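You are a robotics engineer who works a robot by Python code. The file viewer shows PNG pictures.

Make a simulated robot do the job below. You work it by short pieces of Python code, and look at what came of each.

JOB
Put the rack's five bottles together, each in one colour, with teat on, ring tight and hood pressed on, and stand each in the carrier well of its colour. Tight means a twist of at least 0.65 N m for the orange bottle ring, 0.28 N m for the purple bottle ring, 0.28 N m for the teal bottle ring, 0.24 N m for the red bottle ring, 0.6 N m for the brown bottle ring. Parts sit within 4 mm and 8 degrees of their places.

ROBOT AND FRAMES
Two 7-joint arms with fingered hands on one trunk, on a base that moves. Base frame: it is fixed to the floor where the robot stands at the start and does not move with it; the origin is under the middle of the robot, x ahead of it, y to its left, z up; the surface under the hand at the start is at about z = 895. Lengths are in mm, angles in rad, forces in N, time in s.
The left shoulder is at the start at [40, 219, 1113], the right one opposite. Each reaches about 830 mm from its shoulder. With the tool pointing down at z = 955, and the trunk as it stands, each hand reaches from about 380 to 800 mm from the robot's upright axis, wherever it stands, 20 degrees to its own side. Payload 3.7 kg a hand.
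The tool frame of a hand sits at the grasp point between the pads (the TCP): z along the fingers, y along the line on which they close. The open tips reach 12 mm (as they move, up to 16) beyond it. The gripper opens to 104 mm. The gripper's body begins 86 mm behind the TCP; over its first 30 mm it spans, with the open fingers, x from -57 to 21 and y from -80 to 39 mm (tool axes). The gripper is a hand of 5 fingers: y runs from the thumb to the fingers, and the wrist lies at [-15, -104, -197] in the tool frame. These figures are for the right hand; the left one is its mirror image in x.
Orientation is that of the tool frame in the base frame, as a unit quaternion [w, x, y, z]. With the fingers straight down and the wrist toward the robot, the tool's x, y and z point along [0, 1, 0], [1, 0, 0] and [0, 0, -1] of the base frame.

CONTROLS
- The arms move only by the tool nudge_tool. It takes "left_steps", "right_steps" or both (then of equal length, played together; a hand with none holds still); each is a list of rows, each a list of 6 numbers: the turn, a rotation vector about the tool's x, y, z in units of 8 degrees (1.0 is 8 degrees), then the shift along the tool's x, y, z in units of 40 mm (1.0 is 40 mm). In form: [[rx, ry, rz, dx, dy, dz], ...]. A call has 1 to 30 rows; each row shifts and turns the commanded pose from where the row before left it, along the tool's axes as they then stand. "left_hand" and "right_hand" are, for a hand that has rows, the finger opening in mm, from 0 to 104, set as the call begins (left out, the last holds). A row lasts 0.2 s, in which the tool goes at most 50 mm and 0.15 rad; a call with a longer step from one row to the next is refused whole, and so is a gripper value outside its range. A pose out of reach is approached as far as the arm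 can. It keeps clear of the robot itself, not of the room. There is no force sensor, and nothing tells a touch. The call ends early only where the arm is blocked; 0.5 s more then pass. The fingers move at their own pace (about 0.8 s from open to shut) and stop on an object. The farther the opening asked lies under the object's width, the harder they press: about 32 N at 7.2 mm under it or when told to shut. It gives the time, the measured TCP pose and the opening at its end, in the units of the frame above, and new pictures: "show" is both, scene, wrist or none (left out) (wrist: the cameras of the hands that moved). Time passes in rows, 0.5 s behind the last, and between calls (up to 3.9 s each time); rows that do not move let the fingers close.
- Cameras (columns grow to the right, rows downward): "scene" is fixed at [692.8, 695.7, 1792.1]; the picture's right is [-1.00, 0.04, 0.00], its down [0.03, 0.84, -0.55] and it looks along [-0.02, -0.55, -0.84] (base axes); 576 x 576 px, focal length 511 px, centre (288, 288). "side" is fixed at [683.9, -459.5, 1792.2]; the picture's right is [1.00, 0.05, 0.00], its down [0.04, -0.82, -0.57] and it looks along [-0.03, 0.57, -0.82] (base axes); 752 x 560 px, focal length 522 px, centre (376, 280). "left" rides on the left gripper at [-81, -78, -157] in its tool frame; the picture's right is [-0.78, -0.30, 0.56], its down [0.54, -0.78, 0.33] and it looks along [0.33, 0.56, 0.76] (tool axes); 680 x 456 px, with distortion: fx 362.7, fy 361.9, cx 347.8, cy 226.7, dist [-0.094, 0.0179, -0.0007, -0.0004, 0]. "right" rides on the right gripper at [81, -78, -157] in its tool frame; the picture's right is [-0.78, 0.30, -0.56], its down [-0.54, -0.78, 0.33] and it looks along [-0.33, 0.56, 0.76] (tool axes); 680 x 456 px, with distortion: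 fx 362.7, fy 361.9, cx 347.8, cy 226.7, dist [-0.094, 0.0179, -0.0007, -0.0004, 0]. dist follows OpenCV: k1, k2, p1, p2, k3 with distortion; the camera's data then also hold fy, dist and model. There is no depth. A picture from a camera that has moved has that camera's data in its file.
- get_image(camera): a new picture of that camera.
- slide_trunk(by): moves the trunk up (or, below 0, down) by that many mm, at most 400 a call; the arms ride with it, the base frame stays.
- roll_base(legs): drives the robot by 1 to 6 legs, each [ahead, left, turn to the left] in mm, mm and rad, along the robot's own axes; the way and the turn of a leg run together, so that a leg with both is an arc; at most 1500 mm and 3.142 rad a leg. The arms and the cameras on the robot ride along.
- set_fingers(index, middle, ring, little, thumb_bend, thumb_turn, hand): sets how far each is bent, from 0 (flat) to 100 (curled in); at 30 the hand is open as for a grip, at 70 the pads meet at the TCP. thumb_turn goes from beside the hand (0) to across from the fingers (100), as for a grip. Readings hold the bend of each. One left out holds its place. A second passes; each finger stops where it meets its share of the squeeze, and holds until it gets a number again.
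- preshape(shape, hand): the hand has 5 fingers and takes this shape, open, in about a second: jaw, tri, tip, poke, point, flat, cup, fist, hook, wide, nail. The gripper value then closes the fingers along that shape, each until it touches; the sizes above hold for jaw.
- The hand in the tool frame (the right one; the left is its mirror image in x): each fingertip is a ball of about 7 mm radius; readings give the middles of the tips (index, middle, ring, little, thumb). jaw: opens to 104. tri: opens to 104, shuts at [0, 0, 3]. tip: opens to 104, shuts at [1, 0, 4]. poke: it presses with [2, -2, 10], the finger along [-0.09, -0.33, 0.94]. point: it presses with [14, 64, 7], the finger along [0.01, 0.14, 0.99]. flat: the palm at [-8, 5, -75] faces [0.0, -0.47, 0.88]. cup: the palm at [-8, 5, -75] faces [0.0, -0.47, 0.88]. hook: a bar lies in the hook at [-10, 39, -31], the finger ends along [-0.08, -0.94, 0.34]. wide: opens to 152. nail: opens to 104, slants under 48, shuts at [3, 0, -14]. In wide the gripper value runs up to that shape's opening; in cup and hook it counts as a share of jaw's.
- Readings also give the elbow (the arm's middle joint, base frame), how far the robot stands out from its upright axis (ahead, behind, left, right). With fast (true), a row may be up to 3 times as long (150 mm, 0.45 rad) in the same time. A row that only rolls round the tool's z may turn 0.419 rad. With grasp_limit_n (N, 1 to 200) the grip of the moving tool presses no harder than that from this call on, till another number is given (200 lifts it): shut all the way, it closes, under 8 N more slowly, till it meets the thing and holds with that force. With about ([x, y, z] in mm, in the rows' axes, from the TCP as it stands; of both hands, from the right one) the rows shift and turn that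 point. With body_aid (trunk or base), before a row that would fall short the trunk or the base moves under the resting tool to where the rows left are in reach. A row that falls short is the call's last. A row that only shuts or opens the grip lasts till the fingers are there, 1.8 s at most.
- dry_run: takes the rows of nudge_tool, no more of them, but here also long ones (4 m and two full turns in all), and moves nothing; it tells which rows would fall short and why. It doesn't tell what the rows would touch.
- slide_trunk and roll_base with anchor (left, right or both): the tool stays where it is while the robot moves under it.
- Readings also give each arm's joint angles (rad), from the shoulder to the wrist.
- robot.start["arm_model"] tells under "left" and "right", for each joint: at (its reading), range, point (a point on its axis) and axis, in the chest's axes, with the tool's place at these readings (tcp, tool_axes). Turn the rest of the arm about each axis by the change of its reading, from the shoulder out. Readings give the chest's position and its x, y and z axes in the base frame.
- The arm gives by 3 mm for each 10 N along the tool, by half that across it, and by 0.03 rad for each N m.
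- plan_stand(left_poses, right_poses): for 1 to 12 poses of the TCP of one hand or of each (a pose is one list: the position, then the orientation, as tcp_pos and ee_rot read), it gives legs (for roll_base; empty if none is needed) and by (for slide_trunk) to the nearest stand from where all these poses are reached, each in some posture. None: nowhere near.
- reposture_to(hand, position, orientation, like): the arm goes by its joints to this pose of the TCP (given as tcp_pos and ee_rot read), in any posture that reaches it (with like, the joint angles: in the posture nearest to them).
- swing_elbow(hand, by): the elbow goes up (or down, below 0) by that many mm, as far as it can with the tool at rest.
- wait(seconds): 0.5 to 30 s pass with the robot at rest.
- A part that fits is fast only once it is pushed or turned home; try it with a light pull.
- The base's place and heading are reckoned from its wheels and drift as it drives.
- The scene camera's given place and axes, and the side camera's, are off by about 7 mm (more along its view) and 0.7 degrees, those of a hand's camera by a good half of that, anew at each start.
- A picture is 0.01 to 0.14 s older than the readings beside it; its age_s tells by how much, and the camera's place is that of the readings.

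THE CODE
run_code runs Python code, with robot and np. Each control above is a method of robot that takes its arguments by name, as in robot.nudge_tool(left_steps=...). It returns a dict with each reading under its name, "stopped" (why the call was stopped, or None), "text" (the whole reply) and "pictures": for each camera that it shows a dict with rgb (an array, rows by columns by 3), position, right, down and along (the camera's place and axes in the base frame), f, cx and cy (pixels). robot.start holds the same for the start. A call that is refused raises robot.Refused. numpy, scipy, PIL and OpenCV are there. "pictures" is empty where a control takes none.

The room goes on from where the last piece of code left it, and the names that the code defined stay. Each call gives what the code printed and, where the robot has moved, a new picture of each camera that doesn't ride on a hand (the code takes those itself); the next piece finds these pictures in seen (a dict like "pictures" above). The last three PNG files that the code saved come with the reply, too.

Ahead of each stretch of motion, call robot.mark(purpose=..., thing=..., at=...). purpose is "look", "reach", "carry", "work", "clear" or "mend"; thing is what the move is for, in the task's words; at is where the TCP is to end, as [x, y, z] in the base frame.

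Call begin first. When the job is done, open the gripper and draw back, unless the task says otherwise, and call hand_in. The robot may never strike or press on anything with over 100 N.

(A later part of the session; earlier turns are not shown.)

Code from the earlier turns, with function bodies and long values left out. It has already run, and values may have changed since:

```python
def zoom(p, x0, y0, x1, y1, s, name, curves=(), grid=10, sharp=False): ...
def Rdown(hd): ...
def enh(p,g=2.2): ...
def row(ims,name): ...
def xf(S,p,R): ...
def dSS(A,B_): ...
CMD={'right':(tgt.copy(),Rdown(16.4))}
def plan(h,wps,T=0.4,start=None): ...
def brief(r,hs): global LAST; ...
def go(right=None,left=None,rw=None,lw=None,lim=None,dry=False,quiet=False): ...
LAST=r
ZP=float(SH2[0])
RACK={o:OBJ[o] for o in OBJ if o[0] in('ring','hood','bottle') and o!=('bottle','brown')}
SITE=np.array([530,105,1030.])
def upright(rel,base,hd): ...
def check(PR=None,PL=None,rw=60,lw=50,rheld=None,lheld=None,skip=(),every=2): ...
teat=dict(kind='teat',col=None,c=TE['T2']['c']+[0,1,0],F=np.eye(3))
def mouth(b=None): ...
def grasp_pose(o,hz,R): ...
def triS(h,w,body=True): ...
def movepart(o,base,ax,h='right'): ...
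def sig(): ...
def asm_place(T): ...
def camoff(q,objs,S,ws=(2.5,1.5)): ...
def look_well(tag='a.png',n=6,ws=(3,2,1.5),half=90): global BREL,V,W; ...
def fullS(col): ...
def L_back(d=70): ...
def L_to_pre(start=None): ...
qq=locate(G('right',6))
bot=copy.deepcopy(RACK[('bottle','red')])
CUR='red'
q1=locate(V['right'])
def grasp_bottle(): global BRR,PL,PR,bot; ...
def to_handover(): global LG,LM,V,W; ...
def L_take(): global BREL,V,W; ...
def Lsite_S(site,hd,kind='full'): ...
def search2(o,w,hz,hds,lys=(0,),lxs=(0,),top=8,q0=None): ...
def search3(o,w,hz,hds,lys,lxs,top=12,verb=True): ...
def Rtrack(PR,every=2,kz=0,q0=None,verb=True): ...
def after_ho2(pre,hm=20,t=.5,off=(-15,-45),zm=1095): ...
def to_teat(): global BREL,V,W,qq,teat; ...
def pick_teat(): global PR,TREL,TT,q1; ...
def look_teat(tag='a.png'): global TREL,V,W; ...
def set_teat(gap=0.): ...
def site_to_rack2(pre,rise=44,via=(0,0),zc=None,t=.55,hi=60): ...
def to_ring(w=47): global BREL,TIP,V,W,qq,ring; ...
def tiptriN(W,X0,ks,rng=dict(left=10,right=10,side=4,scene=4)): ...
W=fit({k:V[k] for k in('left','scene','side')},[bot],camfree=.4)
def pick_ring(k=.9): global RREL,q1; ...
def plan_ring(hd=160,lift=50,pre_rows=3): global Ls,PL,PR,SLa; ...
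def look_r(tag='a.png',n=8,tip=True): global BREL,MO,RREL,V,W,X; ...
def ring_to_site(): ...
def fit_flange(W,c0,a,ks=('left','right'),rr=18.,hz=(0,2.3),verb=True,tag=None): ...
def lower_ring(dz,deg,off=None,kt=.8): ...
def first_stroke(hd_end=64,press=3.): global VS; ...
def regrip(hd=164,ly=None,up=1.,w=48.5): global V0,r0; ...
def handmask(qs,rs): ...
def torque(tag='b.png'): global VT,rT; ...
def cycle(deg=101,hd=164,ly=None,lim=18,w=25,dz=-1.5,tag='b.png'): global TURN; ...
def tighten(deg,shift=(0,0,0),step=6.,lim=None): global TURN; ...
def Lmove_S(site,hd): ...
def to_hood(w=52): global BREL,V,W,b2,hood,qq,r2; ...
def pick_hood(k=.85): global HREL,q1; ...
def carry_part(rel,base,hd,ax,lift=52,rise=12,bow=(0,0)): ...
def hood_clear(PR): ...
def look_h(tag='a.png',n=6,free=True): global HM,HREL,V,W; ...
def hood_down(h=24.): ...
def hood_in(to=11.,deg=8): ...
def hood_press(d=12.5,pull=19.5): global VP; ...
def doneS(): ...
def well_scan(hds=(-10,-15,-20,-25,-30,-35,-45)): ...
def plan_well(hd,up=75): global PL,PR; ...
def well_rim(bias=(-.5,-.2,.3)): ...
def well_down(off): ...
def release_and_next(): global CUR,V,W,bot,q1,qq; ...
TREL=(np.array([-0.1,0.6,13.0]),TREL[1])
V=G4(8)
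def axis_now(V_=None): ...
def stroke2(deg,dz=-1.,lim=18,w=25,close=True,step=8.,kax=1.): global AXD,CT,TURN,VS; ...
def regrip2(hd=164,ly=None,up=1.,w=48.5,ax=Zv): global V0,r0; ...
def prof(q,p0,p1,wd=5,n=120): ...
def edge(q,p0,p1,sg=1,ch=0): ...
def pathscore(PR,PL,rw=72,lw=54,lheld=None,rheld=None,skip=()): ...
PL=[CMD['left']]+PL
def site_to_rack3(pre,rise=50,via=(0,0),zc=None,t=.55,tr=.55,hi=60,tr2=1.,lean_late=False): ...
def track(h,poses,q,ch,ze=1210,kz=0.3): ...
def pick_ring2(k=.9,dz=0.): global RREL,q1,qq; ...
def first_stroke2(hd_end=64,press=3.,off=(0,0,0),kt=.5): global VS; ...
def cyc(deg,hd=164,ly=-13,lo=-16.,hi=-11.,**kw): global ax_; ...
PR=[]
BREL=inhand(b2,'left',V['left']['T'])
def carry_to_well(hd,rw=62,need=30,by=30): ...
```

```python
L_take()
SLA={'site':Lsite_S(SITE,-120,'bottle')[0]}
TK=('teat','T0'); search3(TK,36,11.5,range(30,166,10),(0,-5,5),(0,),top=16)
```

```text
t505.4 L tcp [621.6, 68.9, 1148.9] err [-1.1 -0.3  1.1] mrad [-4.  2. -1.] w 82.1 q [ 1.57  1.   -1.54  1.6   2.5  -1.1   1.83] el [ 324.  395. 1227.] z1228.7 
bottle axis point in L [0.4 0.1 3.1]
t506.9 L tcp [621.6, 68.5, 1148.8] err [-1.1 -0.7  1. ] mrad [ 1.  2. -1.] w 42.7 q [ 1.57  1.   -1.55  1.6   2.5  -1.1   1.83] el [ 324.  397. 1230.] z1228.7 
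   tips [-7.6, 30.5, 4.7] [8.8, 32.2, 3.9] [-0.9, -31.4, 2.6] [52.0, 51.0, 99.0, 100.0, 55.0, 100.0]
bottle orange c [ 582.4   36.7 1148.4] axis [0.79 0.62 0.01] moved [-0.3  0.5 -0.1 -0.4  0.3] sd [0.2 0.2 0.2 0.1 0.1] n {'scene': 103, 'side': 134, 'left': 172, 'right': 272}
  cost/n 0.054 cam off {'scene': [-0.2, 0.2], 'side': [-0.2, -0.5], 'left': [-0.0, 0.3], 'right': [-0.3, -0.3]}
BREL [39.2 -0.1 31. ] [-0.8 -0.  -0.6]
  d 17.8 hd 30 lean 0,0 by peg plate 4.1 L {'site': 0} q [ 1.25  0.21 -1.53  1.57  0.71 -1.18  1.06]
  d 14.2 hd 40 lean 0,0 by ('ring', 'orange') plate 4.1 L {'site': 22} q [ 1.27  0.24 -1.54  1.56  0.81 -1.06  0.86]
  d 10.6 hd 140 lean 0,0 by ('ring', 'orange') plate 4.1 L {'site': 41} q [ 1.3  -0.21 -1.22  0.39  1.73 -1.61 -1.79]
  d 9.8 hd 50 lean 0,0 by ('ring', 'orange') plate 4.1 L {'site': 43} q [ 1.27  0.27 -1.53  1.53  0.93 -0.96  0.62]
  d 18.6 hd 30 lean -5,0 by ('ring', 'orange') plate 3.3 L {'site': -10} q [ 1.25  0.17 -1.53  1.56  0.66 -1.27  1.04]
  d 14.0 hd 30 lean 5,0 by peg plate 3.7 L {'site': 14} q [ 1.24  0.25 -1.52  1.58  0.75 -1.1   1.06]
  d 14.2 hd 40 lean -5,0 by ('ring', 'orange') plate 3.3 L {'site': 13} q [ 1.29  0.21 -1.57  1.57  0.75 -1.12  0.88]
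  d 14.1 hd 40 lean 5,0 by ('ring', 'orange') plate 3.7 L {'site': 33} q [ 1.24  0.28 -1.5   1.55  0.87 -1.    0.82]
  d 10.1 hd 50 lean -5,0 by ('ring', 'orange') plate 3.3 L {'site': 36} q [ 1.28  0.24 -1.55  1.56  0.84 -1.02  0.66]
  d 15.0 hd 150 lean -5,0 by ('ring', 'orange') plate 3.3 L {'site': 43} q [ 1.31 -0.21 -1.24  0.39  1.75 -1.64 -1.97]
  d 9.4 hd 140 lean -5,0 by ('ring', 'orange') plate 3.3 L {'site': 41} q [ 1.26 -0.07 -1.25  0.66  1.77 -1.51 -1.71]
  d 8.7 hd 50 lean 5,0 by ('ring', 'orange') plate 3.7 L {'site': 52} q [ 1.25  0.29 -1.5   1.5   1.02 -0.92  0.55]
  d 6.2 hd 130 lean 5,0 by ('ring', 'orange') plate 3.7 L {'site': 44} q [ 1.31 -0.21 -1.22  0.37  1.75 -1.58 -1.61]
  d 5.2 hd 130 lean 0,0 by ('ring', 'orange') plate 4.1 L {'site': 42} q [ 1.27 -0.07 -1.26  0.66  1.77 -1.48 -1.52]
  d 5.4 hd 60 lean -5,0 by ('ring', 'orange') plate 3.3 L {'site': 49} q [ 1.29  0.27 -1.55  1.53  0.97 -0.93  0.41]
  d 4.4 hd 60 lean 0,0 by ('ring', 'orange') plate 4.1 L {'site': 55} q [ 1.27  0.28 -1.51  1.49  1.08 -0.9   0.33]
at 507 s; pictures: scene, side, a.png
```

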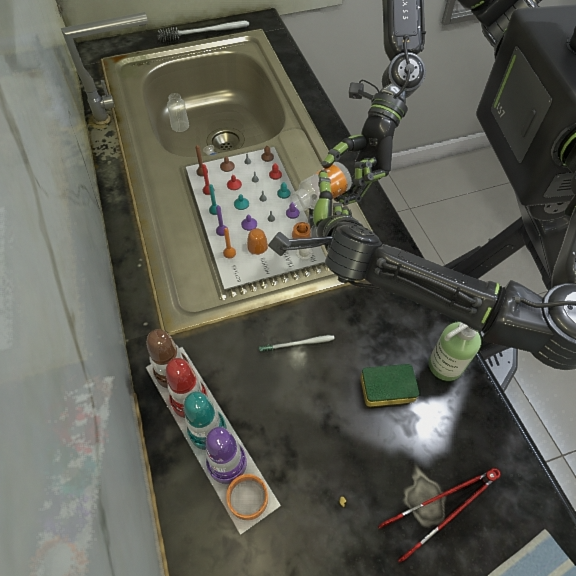

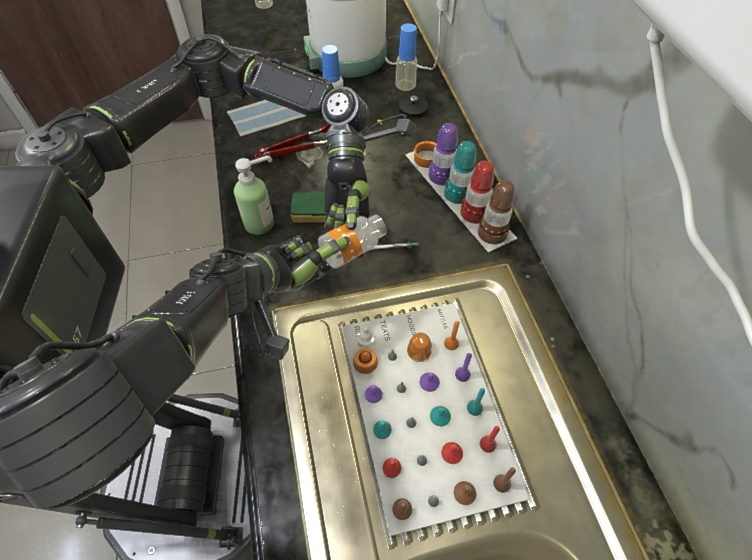

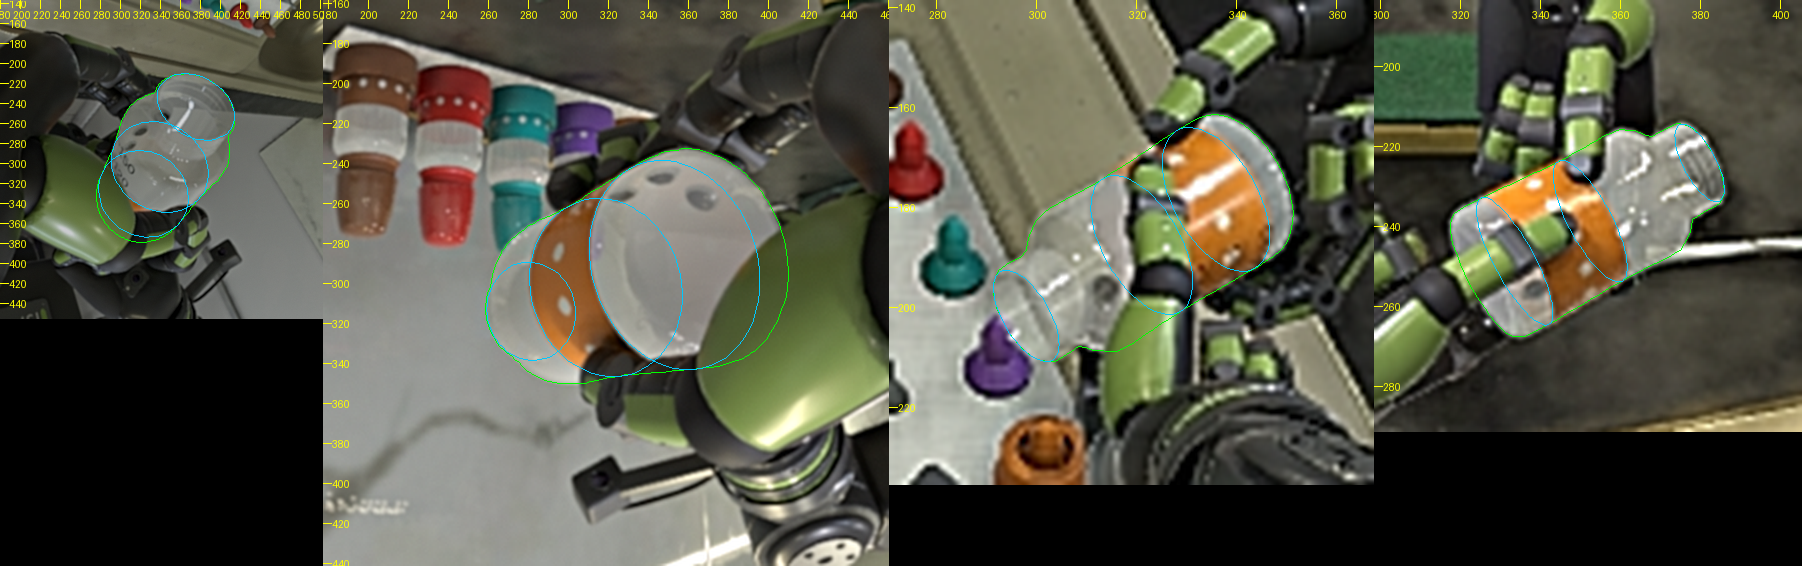

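```python
GT=grasp_pose(TK,11.5,Rdown(47)); pre=(GT[0]+[0,0,48],GT[1])
for site in (SITE,np.array([522,122,1030.])):
  Ls=upright(BREL,site,-120)
  for hm,t,off,zm in ((47,.62,(10,-80),1080),(47,.62,(20,-100),1080),(60,.62,(15,-90),1080),(60,.75,(25,-85),1065),(65,.8,(30,-80),1060)):
    PR,PL=after_ho2(pre,hm,t,off,zm); PL=[CMD['left']]+PL
    print(site,hm,t,off,zm,pathscore(PR,PL,lheld=('bottle',BREL)))
```

```text
[ 530.  105. 1030.] 47 0.62 (10, -80) 1080 {'n': 27, 'RL': np.float64(8.6), 'dq': np.float64(0.09), 'mg': np.float64(0.23), 'q6': np.float64(-0.47), 'e': np.float64(0.0), 'ch': 53, 'q': array([ 1.58,  0.26, -1.79,  1.59,  1.1 , -0.86,  0.83])}
[ 530.  105. 1030.] 47 0.62 (20, -100) 1080 {'n': 27, 'RL': np.float64(12.4), 'dq': np.float64(0.1), 'mg': np.float64(0.23), 'q6': np.float64(-0.47), 'e': np.float64(0.0), 'ch': 53, 'q': array([ 1.6 ,  0.25, -1.81,  1.59,  1.11, -0.84,  0.84])}
[ 530.  105. 1030.] 60 0.62 (15, -90) 1080 {'n': 27, 'RL': np.float64(13.6), 'dq': np.float64(0.12), 'mg': np.float64(0.24), 'q6': np.float64(-0.47), 'e': np.float64(0.0), 'ch': 53, 'q': array([ 1.69,  0.22, -1.93,  1.59,  1.16, -0.75,  0.9 ])}
[ 530.  105. 1030.] 60 0.75 (25, -85) 1065 {'n': 27, 'RL': np.float64(8.6), 'dq': np.float64(0.16), 'mg': np.float64(0.24), 'q6': np.float64(-0.47), 'e': np.float64(0.0), 'ch': 53, 'q': array([ 1.73,  0.21, -1.99,  1.59,  1.19, -0.71,  0.93])}
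[ 530.  105. 1030.] 65 0.8 (30, -80) 1060 {'n': 27, 'RL': np.float64(5.7), 'dq': np.float64(0.21), 'mg': np.float64(0.25), 'q6': np.float64(-0.47), 'e': np.float64(0.0), 'ch': 53, 'q': array([ 1.85,  0.15, -2.14,  1.59,  1.25, -0.58,  1.01])}
[ 522.  122. 1030.] 47 0.62 (10, -80) 1080 {'n': 27, 'RL': np.float64(9.8), 'dq': np.float64(0.09), 'mg': np.float64(0.23), 'q6': np.float64(-0.47), 'e': np.float64(0.0), 'ch': 53, 'q': array([ 1.58,  0.26, -1.79,  1.59,  1.1 , -0.86,  0.83])}
[ 522.  122. 1030.] 47 0.62 (20, -100) 1080 {'n': 27, 'RL': np.float64(13.8), 'dq': np.float64(0.1), 'mg': np.float64(0.23), 'q6': np.float64(-0.47), 'e': np.float64(0.0), 'ch': 53, 'q': array([ 1.6 ,  0.25, -1.81,  1.59,  1.11, -0.84,  0.84])}
[ 522.  122. 1030.] 60 0.62 (15, -90) 1080 {'n': 27, 'RL': np.float64(14.9), 'dq': np.float64(0.12), 'mg': np.float64(0.24), 'q6': np.float64(-0.47), 'e': np.float64(0.0), 'ch': 53, 'q': array([ 1.69,  0.22, -1.93,  1.59,  1.16, -0.75,  0.9 ])}
[ 522.  122. 1030.] 60 0.75 (25, -85) 1065 {'n': 27, 'RL': np.float64(9.8), 'dq': np.float64(0.16), 'mg': np.float64(0.24), 'q6': np.float64(-0.47), 'e': np.float64(0.0), 'ch': 53, 'q': array([ 1.73,  0.21, -1.99,  1.59,  1.19, -0.71,  0.93])}
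[ 522.  122. 1030.] 65 0.8 (30, -80) 1060 {'n': 27, 'RL': np.float64(8.8), 'dq': np.float64(0.21), 'mg': np.float64(0.25), 'q6': np.float64(-0.47), 'e': np.float64(0.0), 'ch': 53, 'q': array([ 1.85,  0.15, -2.14,  1.59,  1.25, -0.58,  1.01])}
at 507 s; pictures: none, as the robot has not moved
```

```python
Ls=upright(BREL,np.array([524,117,1030.]),-120)
PR,PL=after_ho2(pre,56,.62,(15,-90),1080); PL=[CMD['left']]+PL
ps=pathscore(PR,PL,lheld=('bottle',BREL)); print(ps); check(PR,PL,rw=72,lw=54,lheld=('bottle',BREL))
r=go(right=PR,left=PL,dry=True); assert 'every row is in reach' in r['text'] and ps['RL']>11
to_teat()
d_=teat['c']-qq['position']; tz=qq['position']+d_*(ZP-qq['position'][2])/d_[2]; print(tz,RACK[TK]['c'])
```

```text
{'n': 27, 'RL': np.float64(13.5), 'dq': np.float64(0.11), 'mg': np.float64(0.24), 'q6': np.float64(-0.47), 'e': np.float64(0.0), 'ch': 53, 'q': array([ 1.66,  0.24, -1.89,  1.59,  1.15, -0.79,  0.88])}
27 rows
  R-L [4, 4, 4, 9, 17, 21, 19, 15, 13, 17, 19, 23, 28, 38, 51, 64, 70, 68, 68, 66, 65, 66, 69, 71, 65, 60, 58]
  R-rack [162, 162, 163, 167, 170, 168, 162, 157, 152, 148, 143, 139, 135, 130, 125, 120, 114, 107, 97, 87, 78, 70, 63, 58, 47, 38, 34]
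  L-rack 147  disp 58  chest 53  mgR 24  mgL 36  ikerr 0
  end R [ 1.66  0.24 -1.89  1.59  1.15 -0.79  0.88] [ 522. -336. 1250.] L [ 1.19  1.24 -1.25  1.82  2.4  -0.97 -0.04] [ 247.  428. 1190.]
every row is in reach
left fingertips at the last pose, as now bent (base frame): [[547.0, 95.0, 1085.0], [553.0, 104.0, 1072.0], [550.0, 176.0, 1098.0], [556.0, 187.0, 1092.0], [496.0, 131.0, 1080.0]]
right fingertips at the last pose, as now bent (base frame): [[659.0, 56.0, 963.0], [672.0, 45.0, 963.0], [658.0, 7.0, 1033.0], [667.0, -1.0, 1038.0], [622.0, 4.0, 964.0]]
t513.4 R tcp [644.1, 28.1, 967.8] err [ 1.7  2.9 -0.9] mrad [-1. -4. -6.] w 73.2 q [ 1.66  0.23 -1.87  1.59  1.13 -0.81  0.89] el [ 521. -336. 1246.] z1224.2 
t513.4 L tcp [523.2, 118.6, 1081.0] err [-1.8  0.5  1. ] mrad [-0.  4.  2.] w 41.9 q [ 1.22  1.25 -1.26  1.84  2.41 -0.97 -0.03] el [ 242.  426. 1191.] z1224.2 
locate n 116 cost/n 0.025 true-read [ 0.9 -1.1 -0.3] true-cmd [ 2.   2.4 -1.7] mrad [-4.2 -5.4 -5.4]
teat None c [642.1  24.7 903.4] axis [-0.01 -0.    1.  ] moved [ 0.  -0.1 -1.9  0.1 -0.5] sd [0.5 0.2 1.  0.3 0.4] n {'right': 104}
  cost/n 0.14 cam off {'right': [0.0, -0.0]}
bottle orange c [ 522.4  115.2 1031.2] axis [0.01 0.02 1.  ] moved [ 0.7 -0.9 -0.1 -1.   0.9] sd [0.3 0.4 0.4 0.5 0.2] n {'left': 188, 'scene': 39, 'side': 86}
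  cost/n 0.081 cam off {'left': [-0.2, -0.4], 'scene': [0.2, 0.4], 'side': [-0.9, -0.2]}
BREL [38.4  1.1 32.3] [-0.79 -0.01 -0.61] mouth [ 523.77  117.34 1132.43]
[641.19  24.72 905.24] [641.98  24.74 905.24]
at 513 s; pictures: scene, side, a.png
```

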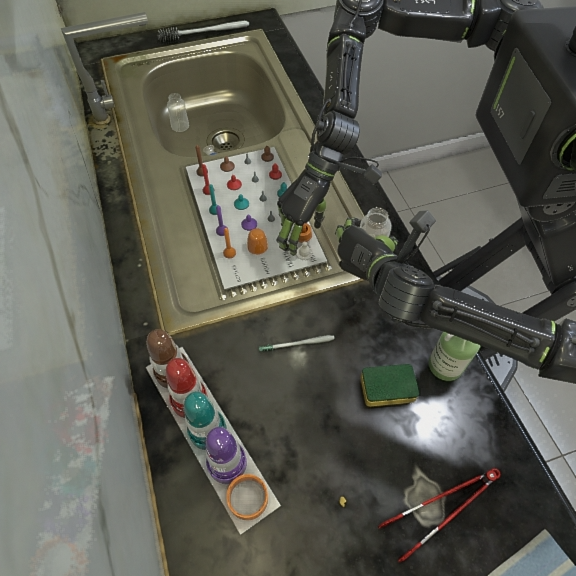

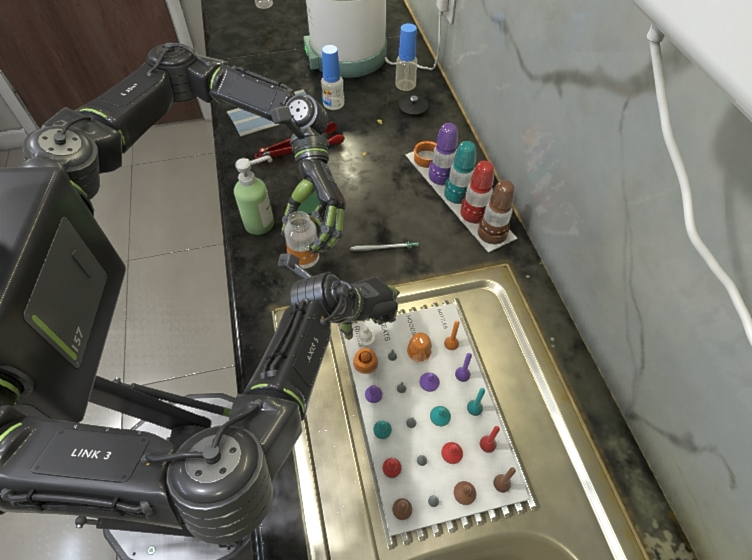

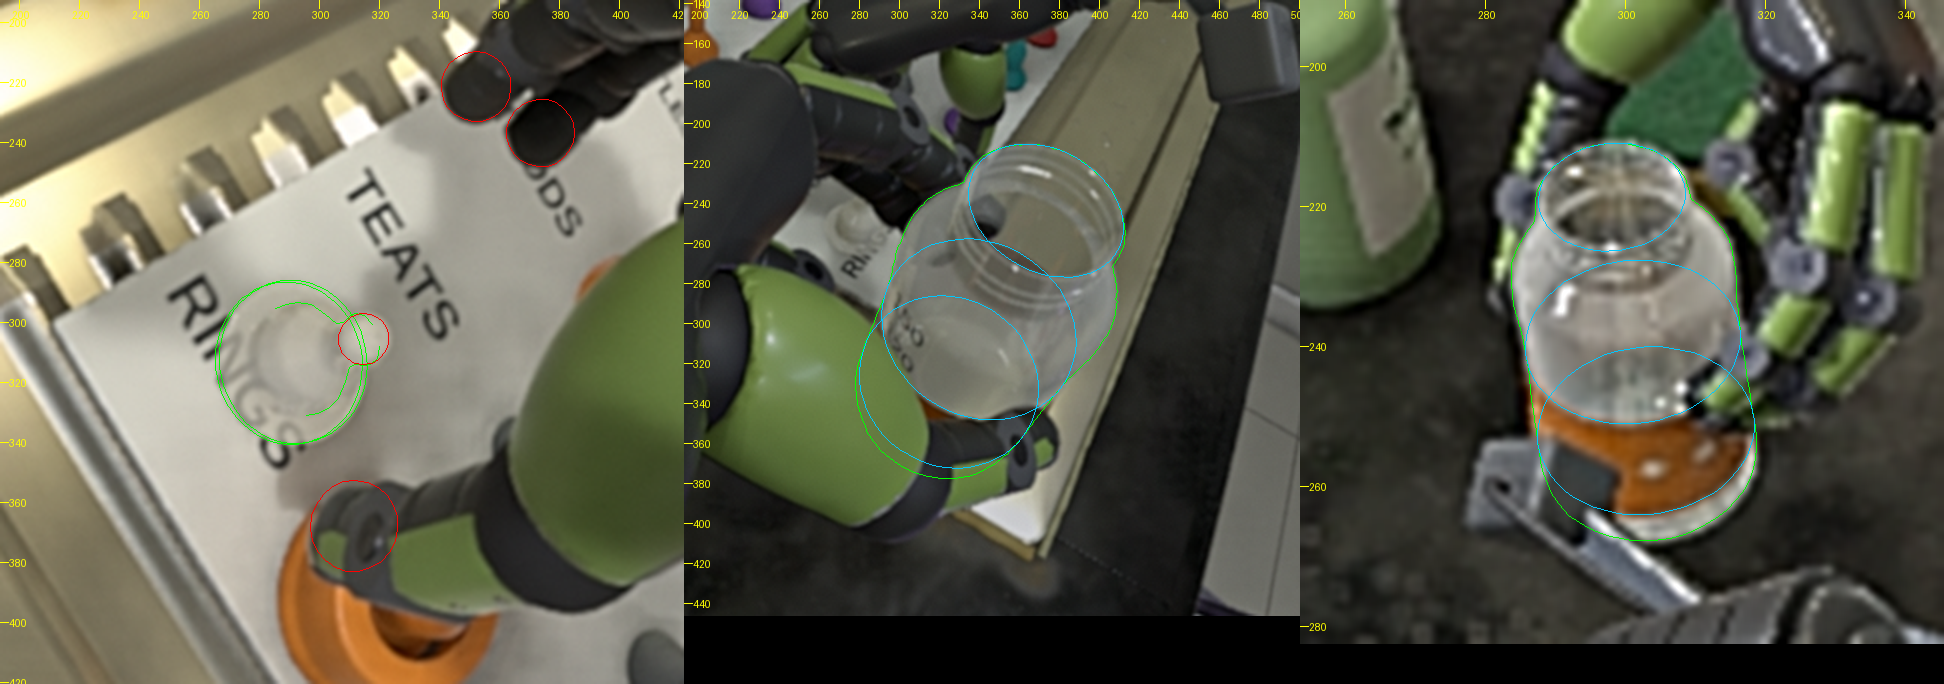

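```python
teat['c']=tz; pick_teat()
print('height from TCP',q1['T'][0][2]-ZP, 'expected rel',(q1['T'][1].T@(tz-q1['T'][0])).round(1))
for bow in ((25,-35),(35,-50)):
    PR=carry_part(TREL,mouth()+[-.5,-2.8,11],103,bot['F'][:,2],lift=62,bow=bow)
    print(Rtrack(PR,verb=False)); check(PR,None,rw=22,lw=54,rheld=('teat',TREL),lheld=('bottle',BREL))
    print([ (T[0]+T[1]@TREL[0]-mouth()).round().tolist() for T in PR[-8:]])
```

```text
t515.3 R tcp [641.9, 23.9, 918.2] err [ 1.7  0.8 -2.2] mrad [-1. -4. -6.] w 33.4 q [ 1.55  0.22 -1.92  1.56  1.   -0.75  0.95] el [ 522. -335. 1217.] z1229.9 
t516.4 R tcp [642.2, 24.0, 918.5] err [ 2.   0.9 -1.9] mrad [-5. -7. -3.] w 16.1 q [ 1.55  0.22 -1.92  1.56  1.   -0.75  0.95] el [ 522. -335. 1217.] z1229.9 
   tips [8.5, 14.9, 3.4] [-7.8, 15.7, 4.4] [0.4, -14.3, 3.3] [63.0, 63.0, 98.0, 99.0, 64.0, 100.0]
locate n 114 cost/n 0.026 true-read [ 0.5  0.  -0.6] true-cmd [ 2.4  1.2 -2.6] mrad [-4.1 -6.7 -4.8]
teat None c [642.   25.5 906.1] axis [-0.05 -0.01  1.  ] moved [ 0.   0.7  0.8  0.2 -2.3] sd [0.6 0.2 0.8 0.5 0.9] n {'right': 76}
  cost/n 0.156 cam off {'right': [-0.0, 0.0]}
TREL [ 1.3  0.4 11.8] [ 0.02 -0.04 -1.  ]
height from TCP 12.603769515497788 expected rel [ 1.4 -0.6 12.6]
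(np.float64(0.2086794707832607), np.float64(0.37451527790452915), np.float64(1.98707705784939e-11), array([ 1.81, -0.03, -1.47,  1.28,  2.03, -1.19, -0.38]), array([ 509.52, -254.59, 1307.15]), np.float64(-0.748811686650749))
14 rows
  R-L [49, 50, 55, 65, 71, 68, 62, 55, 46, 36, 18, 5, -3, -5]
  R-rack [12, 14, 23, 41, 64, 99, 137, 174, 203, 225, 243, 255, 259, 260]
  L-rack 180  disp 59  chest 128  mgR 37  mgL 45  ikerr 0
  end R [ 1.81 -0.03 -1.47  1.28  2.03 -1.19 -0.38] [ 510. -255. 1307.] L [ 1.2   1.24 -1.26  1.82  2.41 -0.97 -0.05] [ 246.  427. 1192.]
[[103.0, -96.0, -53.0], [89.0, -87.0, -18.0], [71.0, -72.0, 5.0], [50.0, -52.0, 15.0], [29.0, -32.0, 19.0], [12.0, -16.0, 17.0], [3.0, -6.0, 13.0], [-0.0, -3.0, 11.0]]
(np.float64(0.22522956823233448), np.float64(0.3751222348602687), np.float64(2.592053190328878e-11), array([ 1.82, -0.03, -1.48,  1.28,  2.03, -1.18, -0.38]), array([ 509.12, -254.81, 1308.88]), np.float64(-0.7488980735751832))
14 rows
  R-L [49, 50, 55, 67, 76, 78, 76, 68, 55, 40, 19, 5, -3, -5]
  R-rack [12, 15, 24, 41, 65, 99, 138, 175, 203, 224, 243, 254, 259, 260]
  L-rack 180  disp 59  chest 128  mgR 38  mgL 45  ikerr 0
  end R [ 1.82 -0.03 -1.48  1.28  2.03 -1.18 -0.38] [ 509. -255. 1309.] L [ 1.2   1.24 -1.26  1.82  2.41 -0.97 -0.05] [ 246.  427. 1192.]
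[[110.0, -107.0, -48.0], [96.0, -98.0, -14.0], [75.0, -81.0, 7.0], [50.0, -56.0, 16.0], [29.0, -34.0, 19.0], [12.0, -17.0, 17.0], [3.0, -7.0, 13.0], [-0.0, -3.0, 11.0]]
at 516 s; pictures: scene, side, a.png
```

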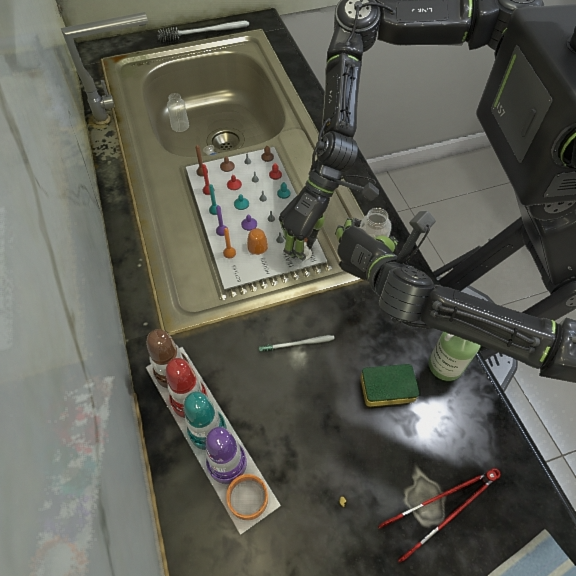

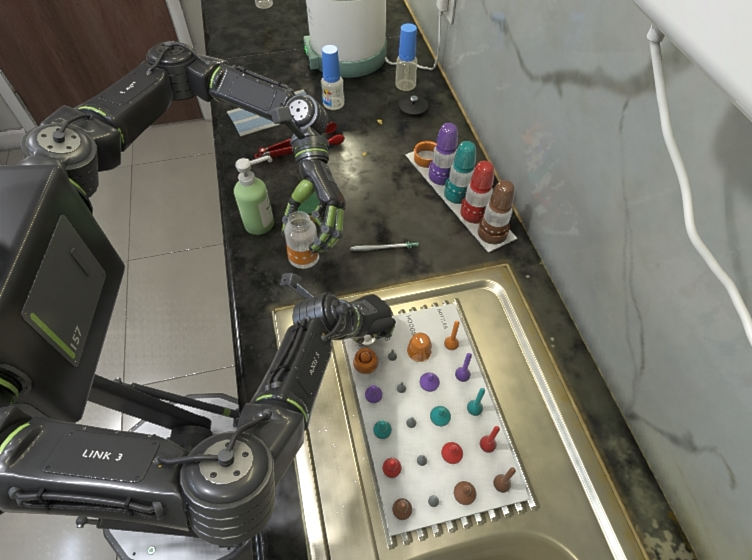

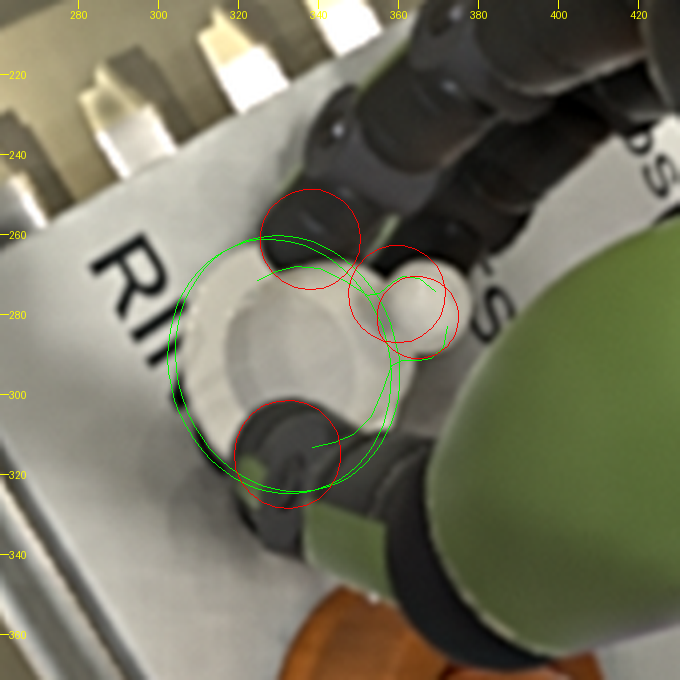

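```python
TREL=(np.array([.6,.6,12.6]),q1['T'][1].T@np.eye(3))
PR=carry_part(TREL,mouth()+[-.5,-2.8,11],103,bot['F'][:,2],lift=62,bow=(25,-35))
robot.mark(purpose='carry',thing='teat for the '+CUR+' bottle',at=PR[-1][0].tolist())
go(right=PR); brief(LAST,['left']); look_teat()
```

```text
t519.6 R tcp [522.9, 118.4, 1152.0] err [-1.2  4.1 -4. ] mrad [-0. -8. -4.] w 15.6 q [ 1.78  0.   -1.44  1.36  1.96 -1.14 -0.34] el [ 511. -263. 1299.] z1229.9 
t519.6 L tcp [523.3, 118.5, 1080.5] err [-1.7  0.4  0.5] mrad [-0.  4.  2.] w 41.9 q [ 1.21  1.25 -1.26  1.84  2.41 -0.96 -0.04] el [ 243.  428. 1192.] z1229.9 
teat None c [ 522.5  120.1 1140.2] axis [-0.04  0.    1.  ] moved [-0.2  0.5  0.4 -1.8 -2.5] sd [0.3 0.3 0.3 0.5 0.6] n {'scene': 9, 'side': 0, 'left': 7, 'right': 73}
bottle orange c [ 522.2  115.2 1030.9] axis [0.02 0.03 1.  ] moved [-0.1  0.4 -0.3 -0.5  0.3] sd [0.2 0.2 0.4 0.1 0.2] n {'scene': 20, 'side': 33, 'left': 81, 'right': 235}
  cost/n 0.078 cam off {'scene': [0.4, 0.2], 'side': [-0.9, -0.7], 'left': [-0.4, -0.5], 'right': [-0.4, 0.3]}
teat-mouth [-1.3  1.8  8.1] TREL [-0.3  1.3 12.1] [ 0.04 -0.01 -1.  ]
at 520 s; pictures: scene, side, a.png
```

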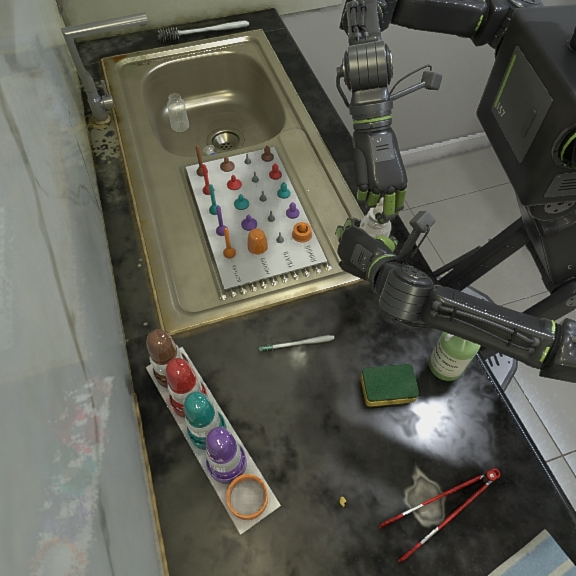

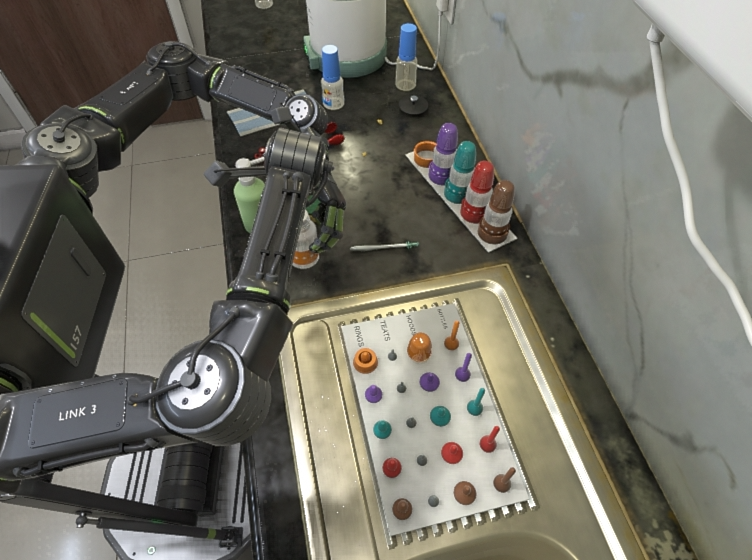

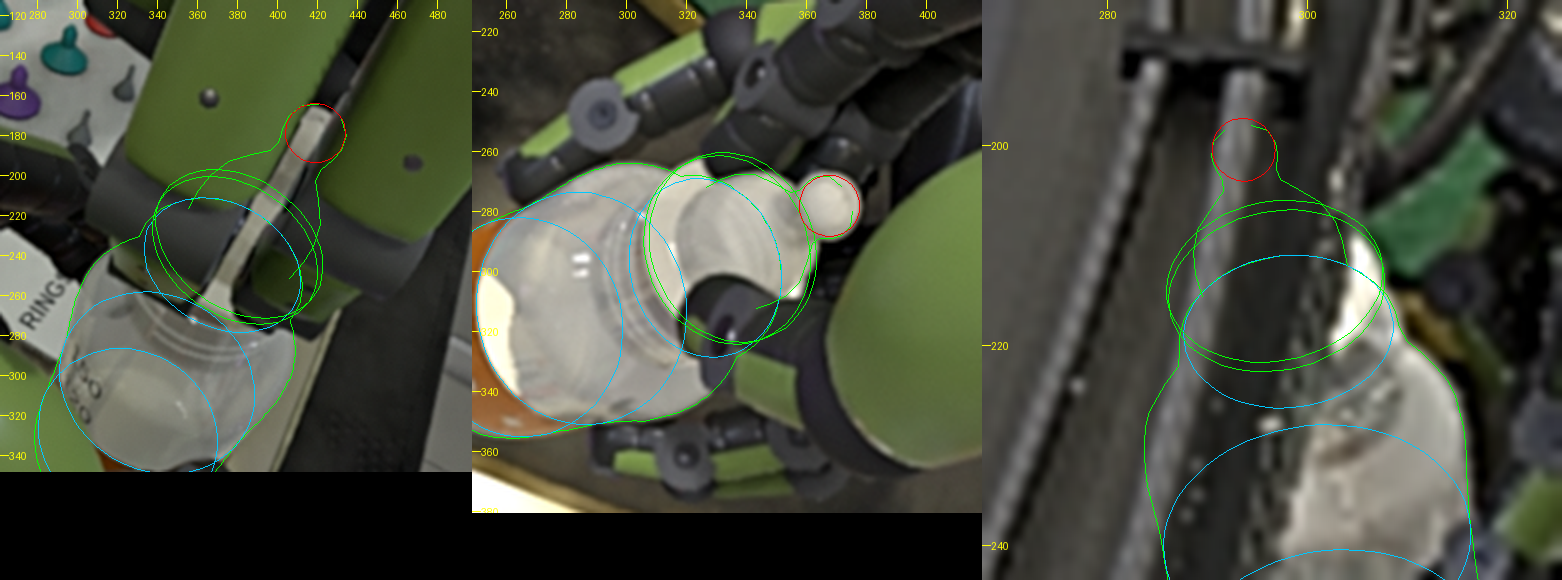

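```python
a=bot['F'][:,2]; at=teat['F'][:,2]; T=movepart(teat,mouth()+a*(-.3)+[-.3,-.4,0],at+(a-at)*.5)
robot.mark(purpose='carry',thing='teat for the '+CUR+' bottle',at=T[0].tolist())
go(right=plan('right',[(T[0]+a*4.5,T[1],20),(T[0],T[1],12)],T=.2)); brief(LAST,['left']); look_teat()
a=bot['F'][:,2]; fc=fit_flange(W,mouth()+a,a,ks=('left','right','side'),hz=(0,.8),rr=17.9); print(fc-mouth())
row([zoom(enh(V['right'],1.2),270,230,400,350,6,None,[],grid=20),zoom(enh(V['left'],1.8),320,190,440,310,6,None,[],grid=20)],'b.png')
```

```text
t520.9 R tcp [526.4, 116.7, 1145.9] err [ 0.9  4.4 -1.8] mrad [-7. -7. -4.] w 15.6 q [ 1.77 -0.   -1.44  1.32  1.97 -1.17 -0.36] el [ 511. -265. 1295.] z1228.7 
t520.9 L tcp [523.3, 118.8, 1080.5] err [-1.7  0.7  0.5] mrad [-0.  4.  2.] w 41.9 q [ 1.21  1.25 -1.26  1.84  2.41 -0.96 -0.04] el [ 243.  428. 1192.] z1228.7 
teat None c [ 526.   117.2 1133.3] axis [-0.02  0.02  1.  ] moved [-0.  -0.   0.1 -0.4 -0.5] sd [0.3 0.3 0.3 0.5 0.6] n {'scene': 8, 'side': 0, 'left': 7, 'right': 76}
bottle orange c [ 521.9  115.6 1031. ] axis [0.02 0.03 1.  ] moved [-0.1  0.4  0.2  0.   0.2] sd [0.3 0.3 0.4 0.2 0.1] n {'scene': 16, 'side': 17, 'left': 81, 'right': 224}
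  cost/n 0.073 cam off {'scene': [0.3, 0.2], 'side': [-0.6, -0.4], 'left': [-0.3, -0.4], 'right': [-0.4, 0.3]}
teat-mouth [ 2.2 -1.6  1.1] TREL [-0.5  1.2 12.1] [ 0.06 -0.01 -1.  ]
flange [ 526.1  118.4 1130.6] n [6, 39, 0] cost/n 0.092 sd [0.18 0.13 0.25]
[ 2.26 -0.4  -1.71]
at 521 s; pictures: scene, side, a.png, b.png
```

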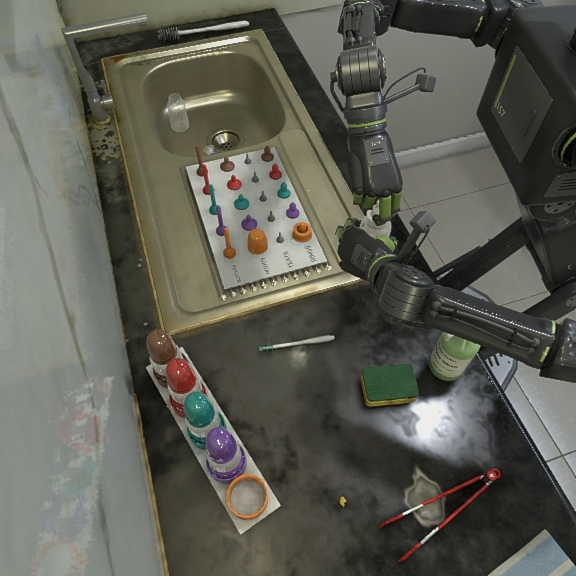

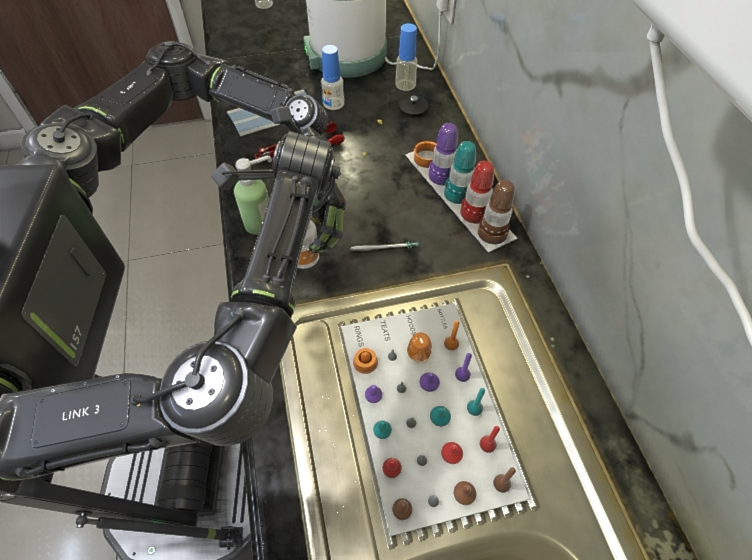

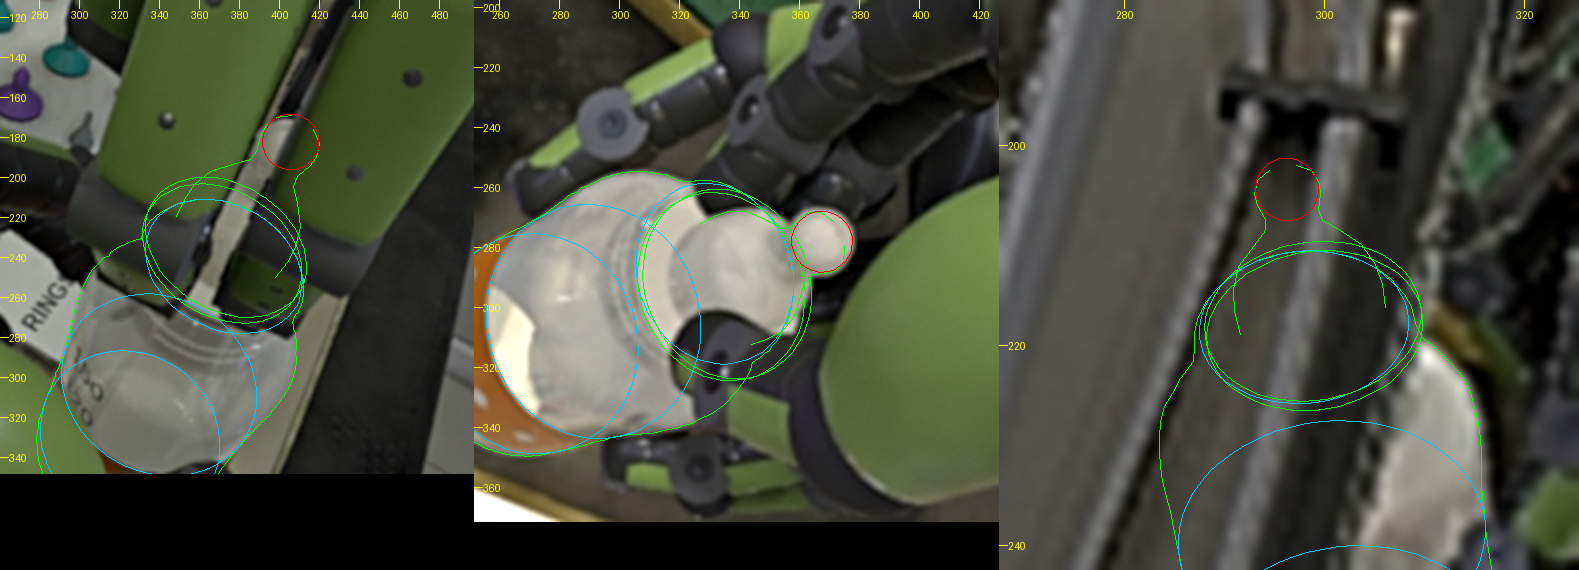

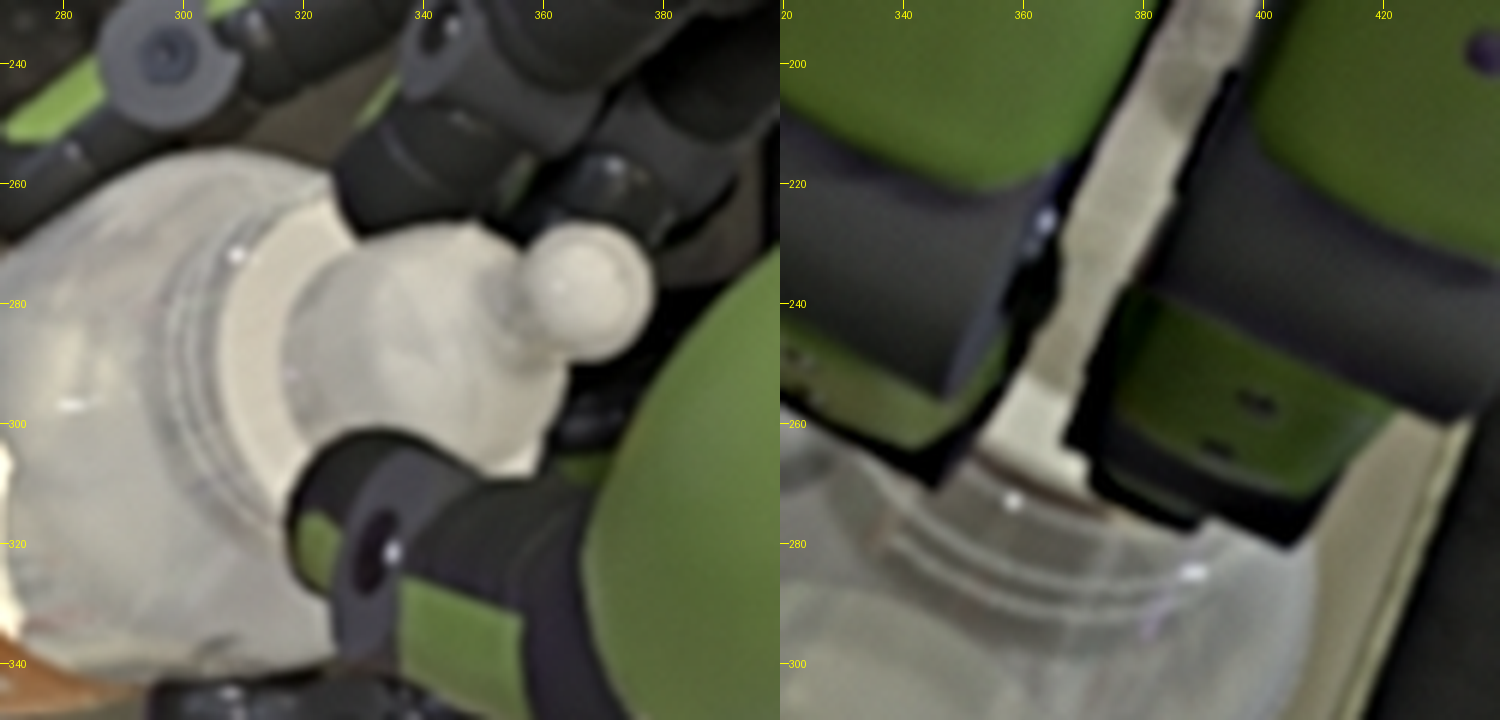

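```python
p,R=CMD['right']; tgt=p+[-2.1,1.5,-.9]
robot.mark(purpose='carry',thing='teat for the '+CUR+' bottle',at=tgt.tolist())
go(right=[(p+[-1.2,.9,0],R),(p+[-2.1,1.5,0],R),(tgt,R)]); brief(LAST,['left']); look_teat()
row([zoom(enh(V['right'],1.2),270,230,400,350,6,None,[],grid=20),zoom(enh(V['left'],1.8),320,190,440,310,6,None,[],grid=20)],'b.png')
```

```text
t521.6 R tcp [523.1, 117.3, 1145.6] err [-0.3  3.5 -1.2] mrad [ -6. -11.  -6.] w 15.5 q [ 1.77 -0.   -1.44  1.33  1.97 -1.16 -0.35] el [ 512. -261. 1295.] z1228.7 
t521.6 L tcp [523.8, 119.9, 1080.5] err [-1.2  1.8  0.5] mrad [-2.  1.  4.] w 41.5 q [ 1.21  1.25 -1.26  1.84  2.41 -0.96 -0.04] el [ 245.  428. 1194.] z1228.7 
teat None c [ 523.9  118.5 1132.6] axis [-0.03  0.01  1.  ] moved [ 0.4  0.2 -0.3 -0.1 -0.3] sd [0.3 0.3 0.3 0.5 0.6] n {'scene': 9, 'side': 0, 'left': 6, 'right': 69}
bottle orange c [ 522.6  115.8 1029.7] axis [0.   0.04 1.  ] moved [-0.3  0.5 -1.3 -0.5 -0.9] sd [0.2 0.3 0.4 0.2 0.2] n {'scene': 17, 'side': 20, 'left': 73, 'right': 219}
  cost/n 0.07 cam off {'scene': [0.3, 0.4], 'side': [-0.6, -0.5], 'left': [0.2, -0.2], 'right': [0.1, 0.5]}
teat-mouth [ 1.3 -0.9  1.6] TREL [-1.1  1.4 12.3] [ 0.06 -0.01 -1.  ]
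at 522 s; pictures: scene, side, a.png, b.png
```

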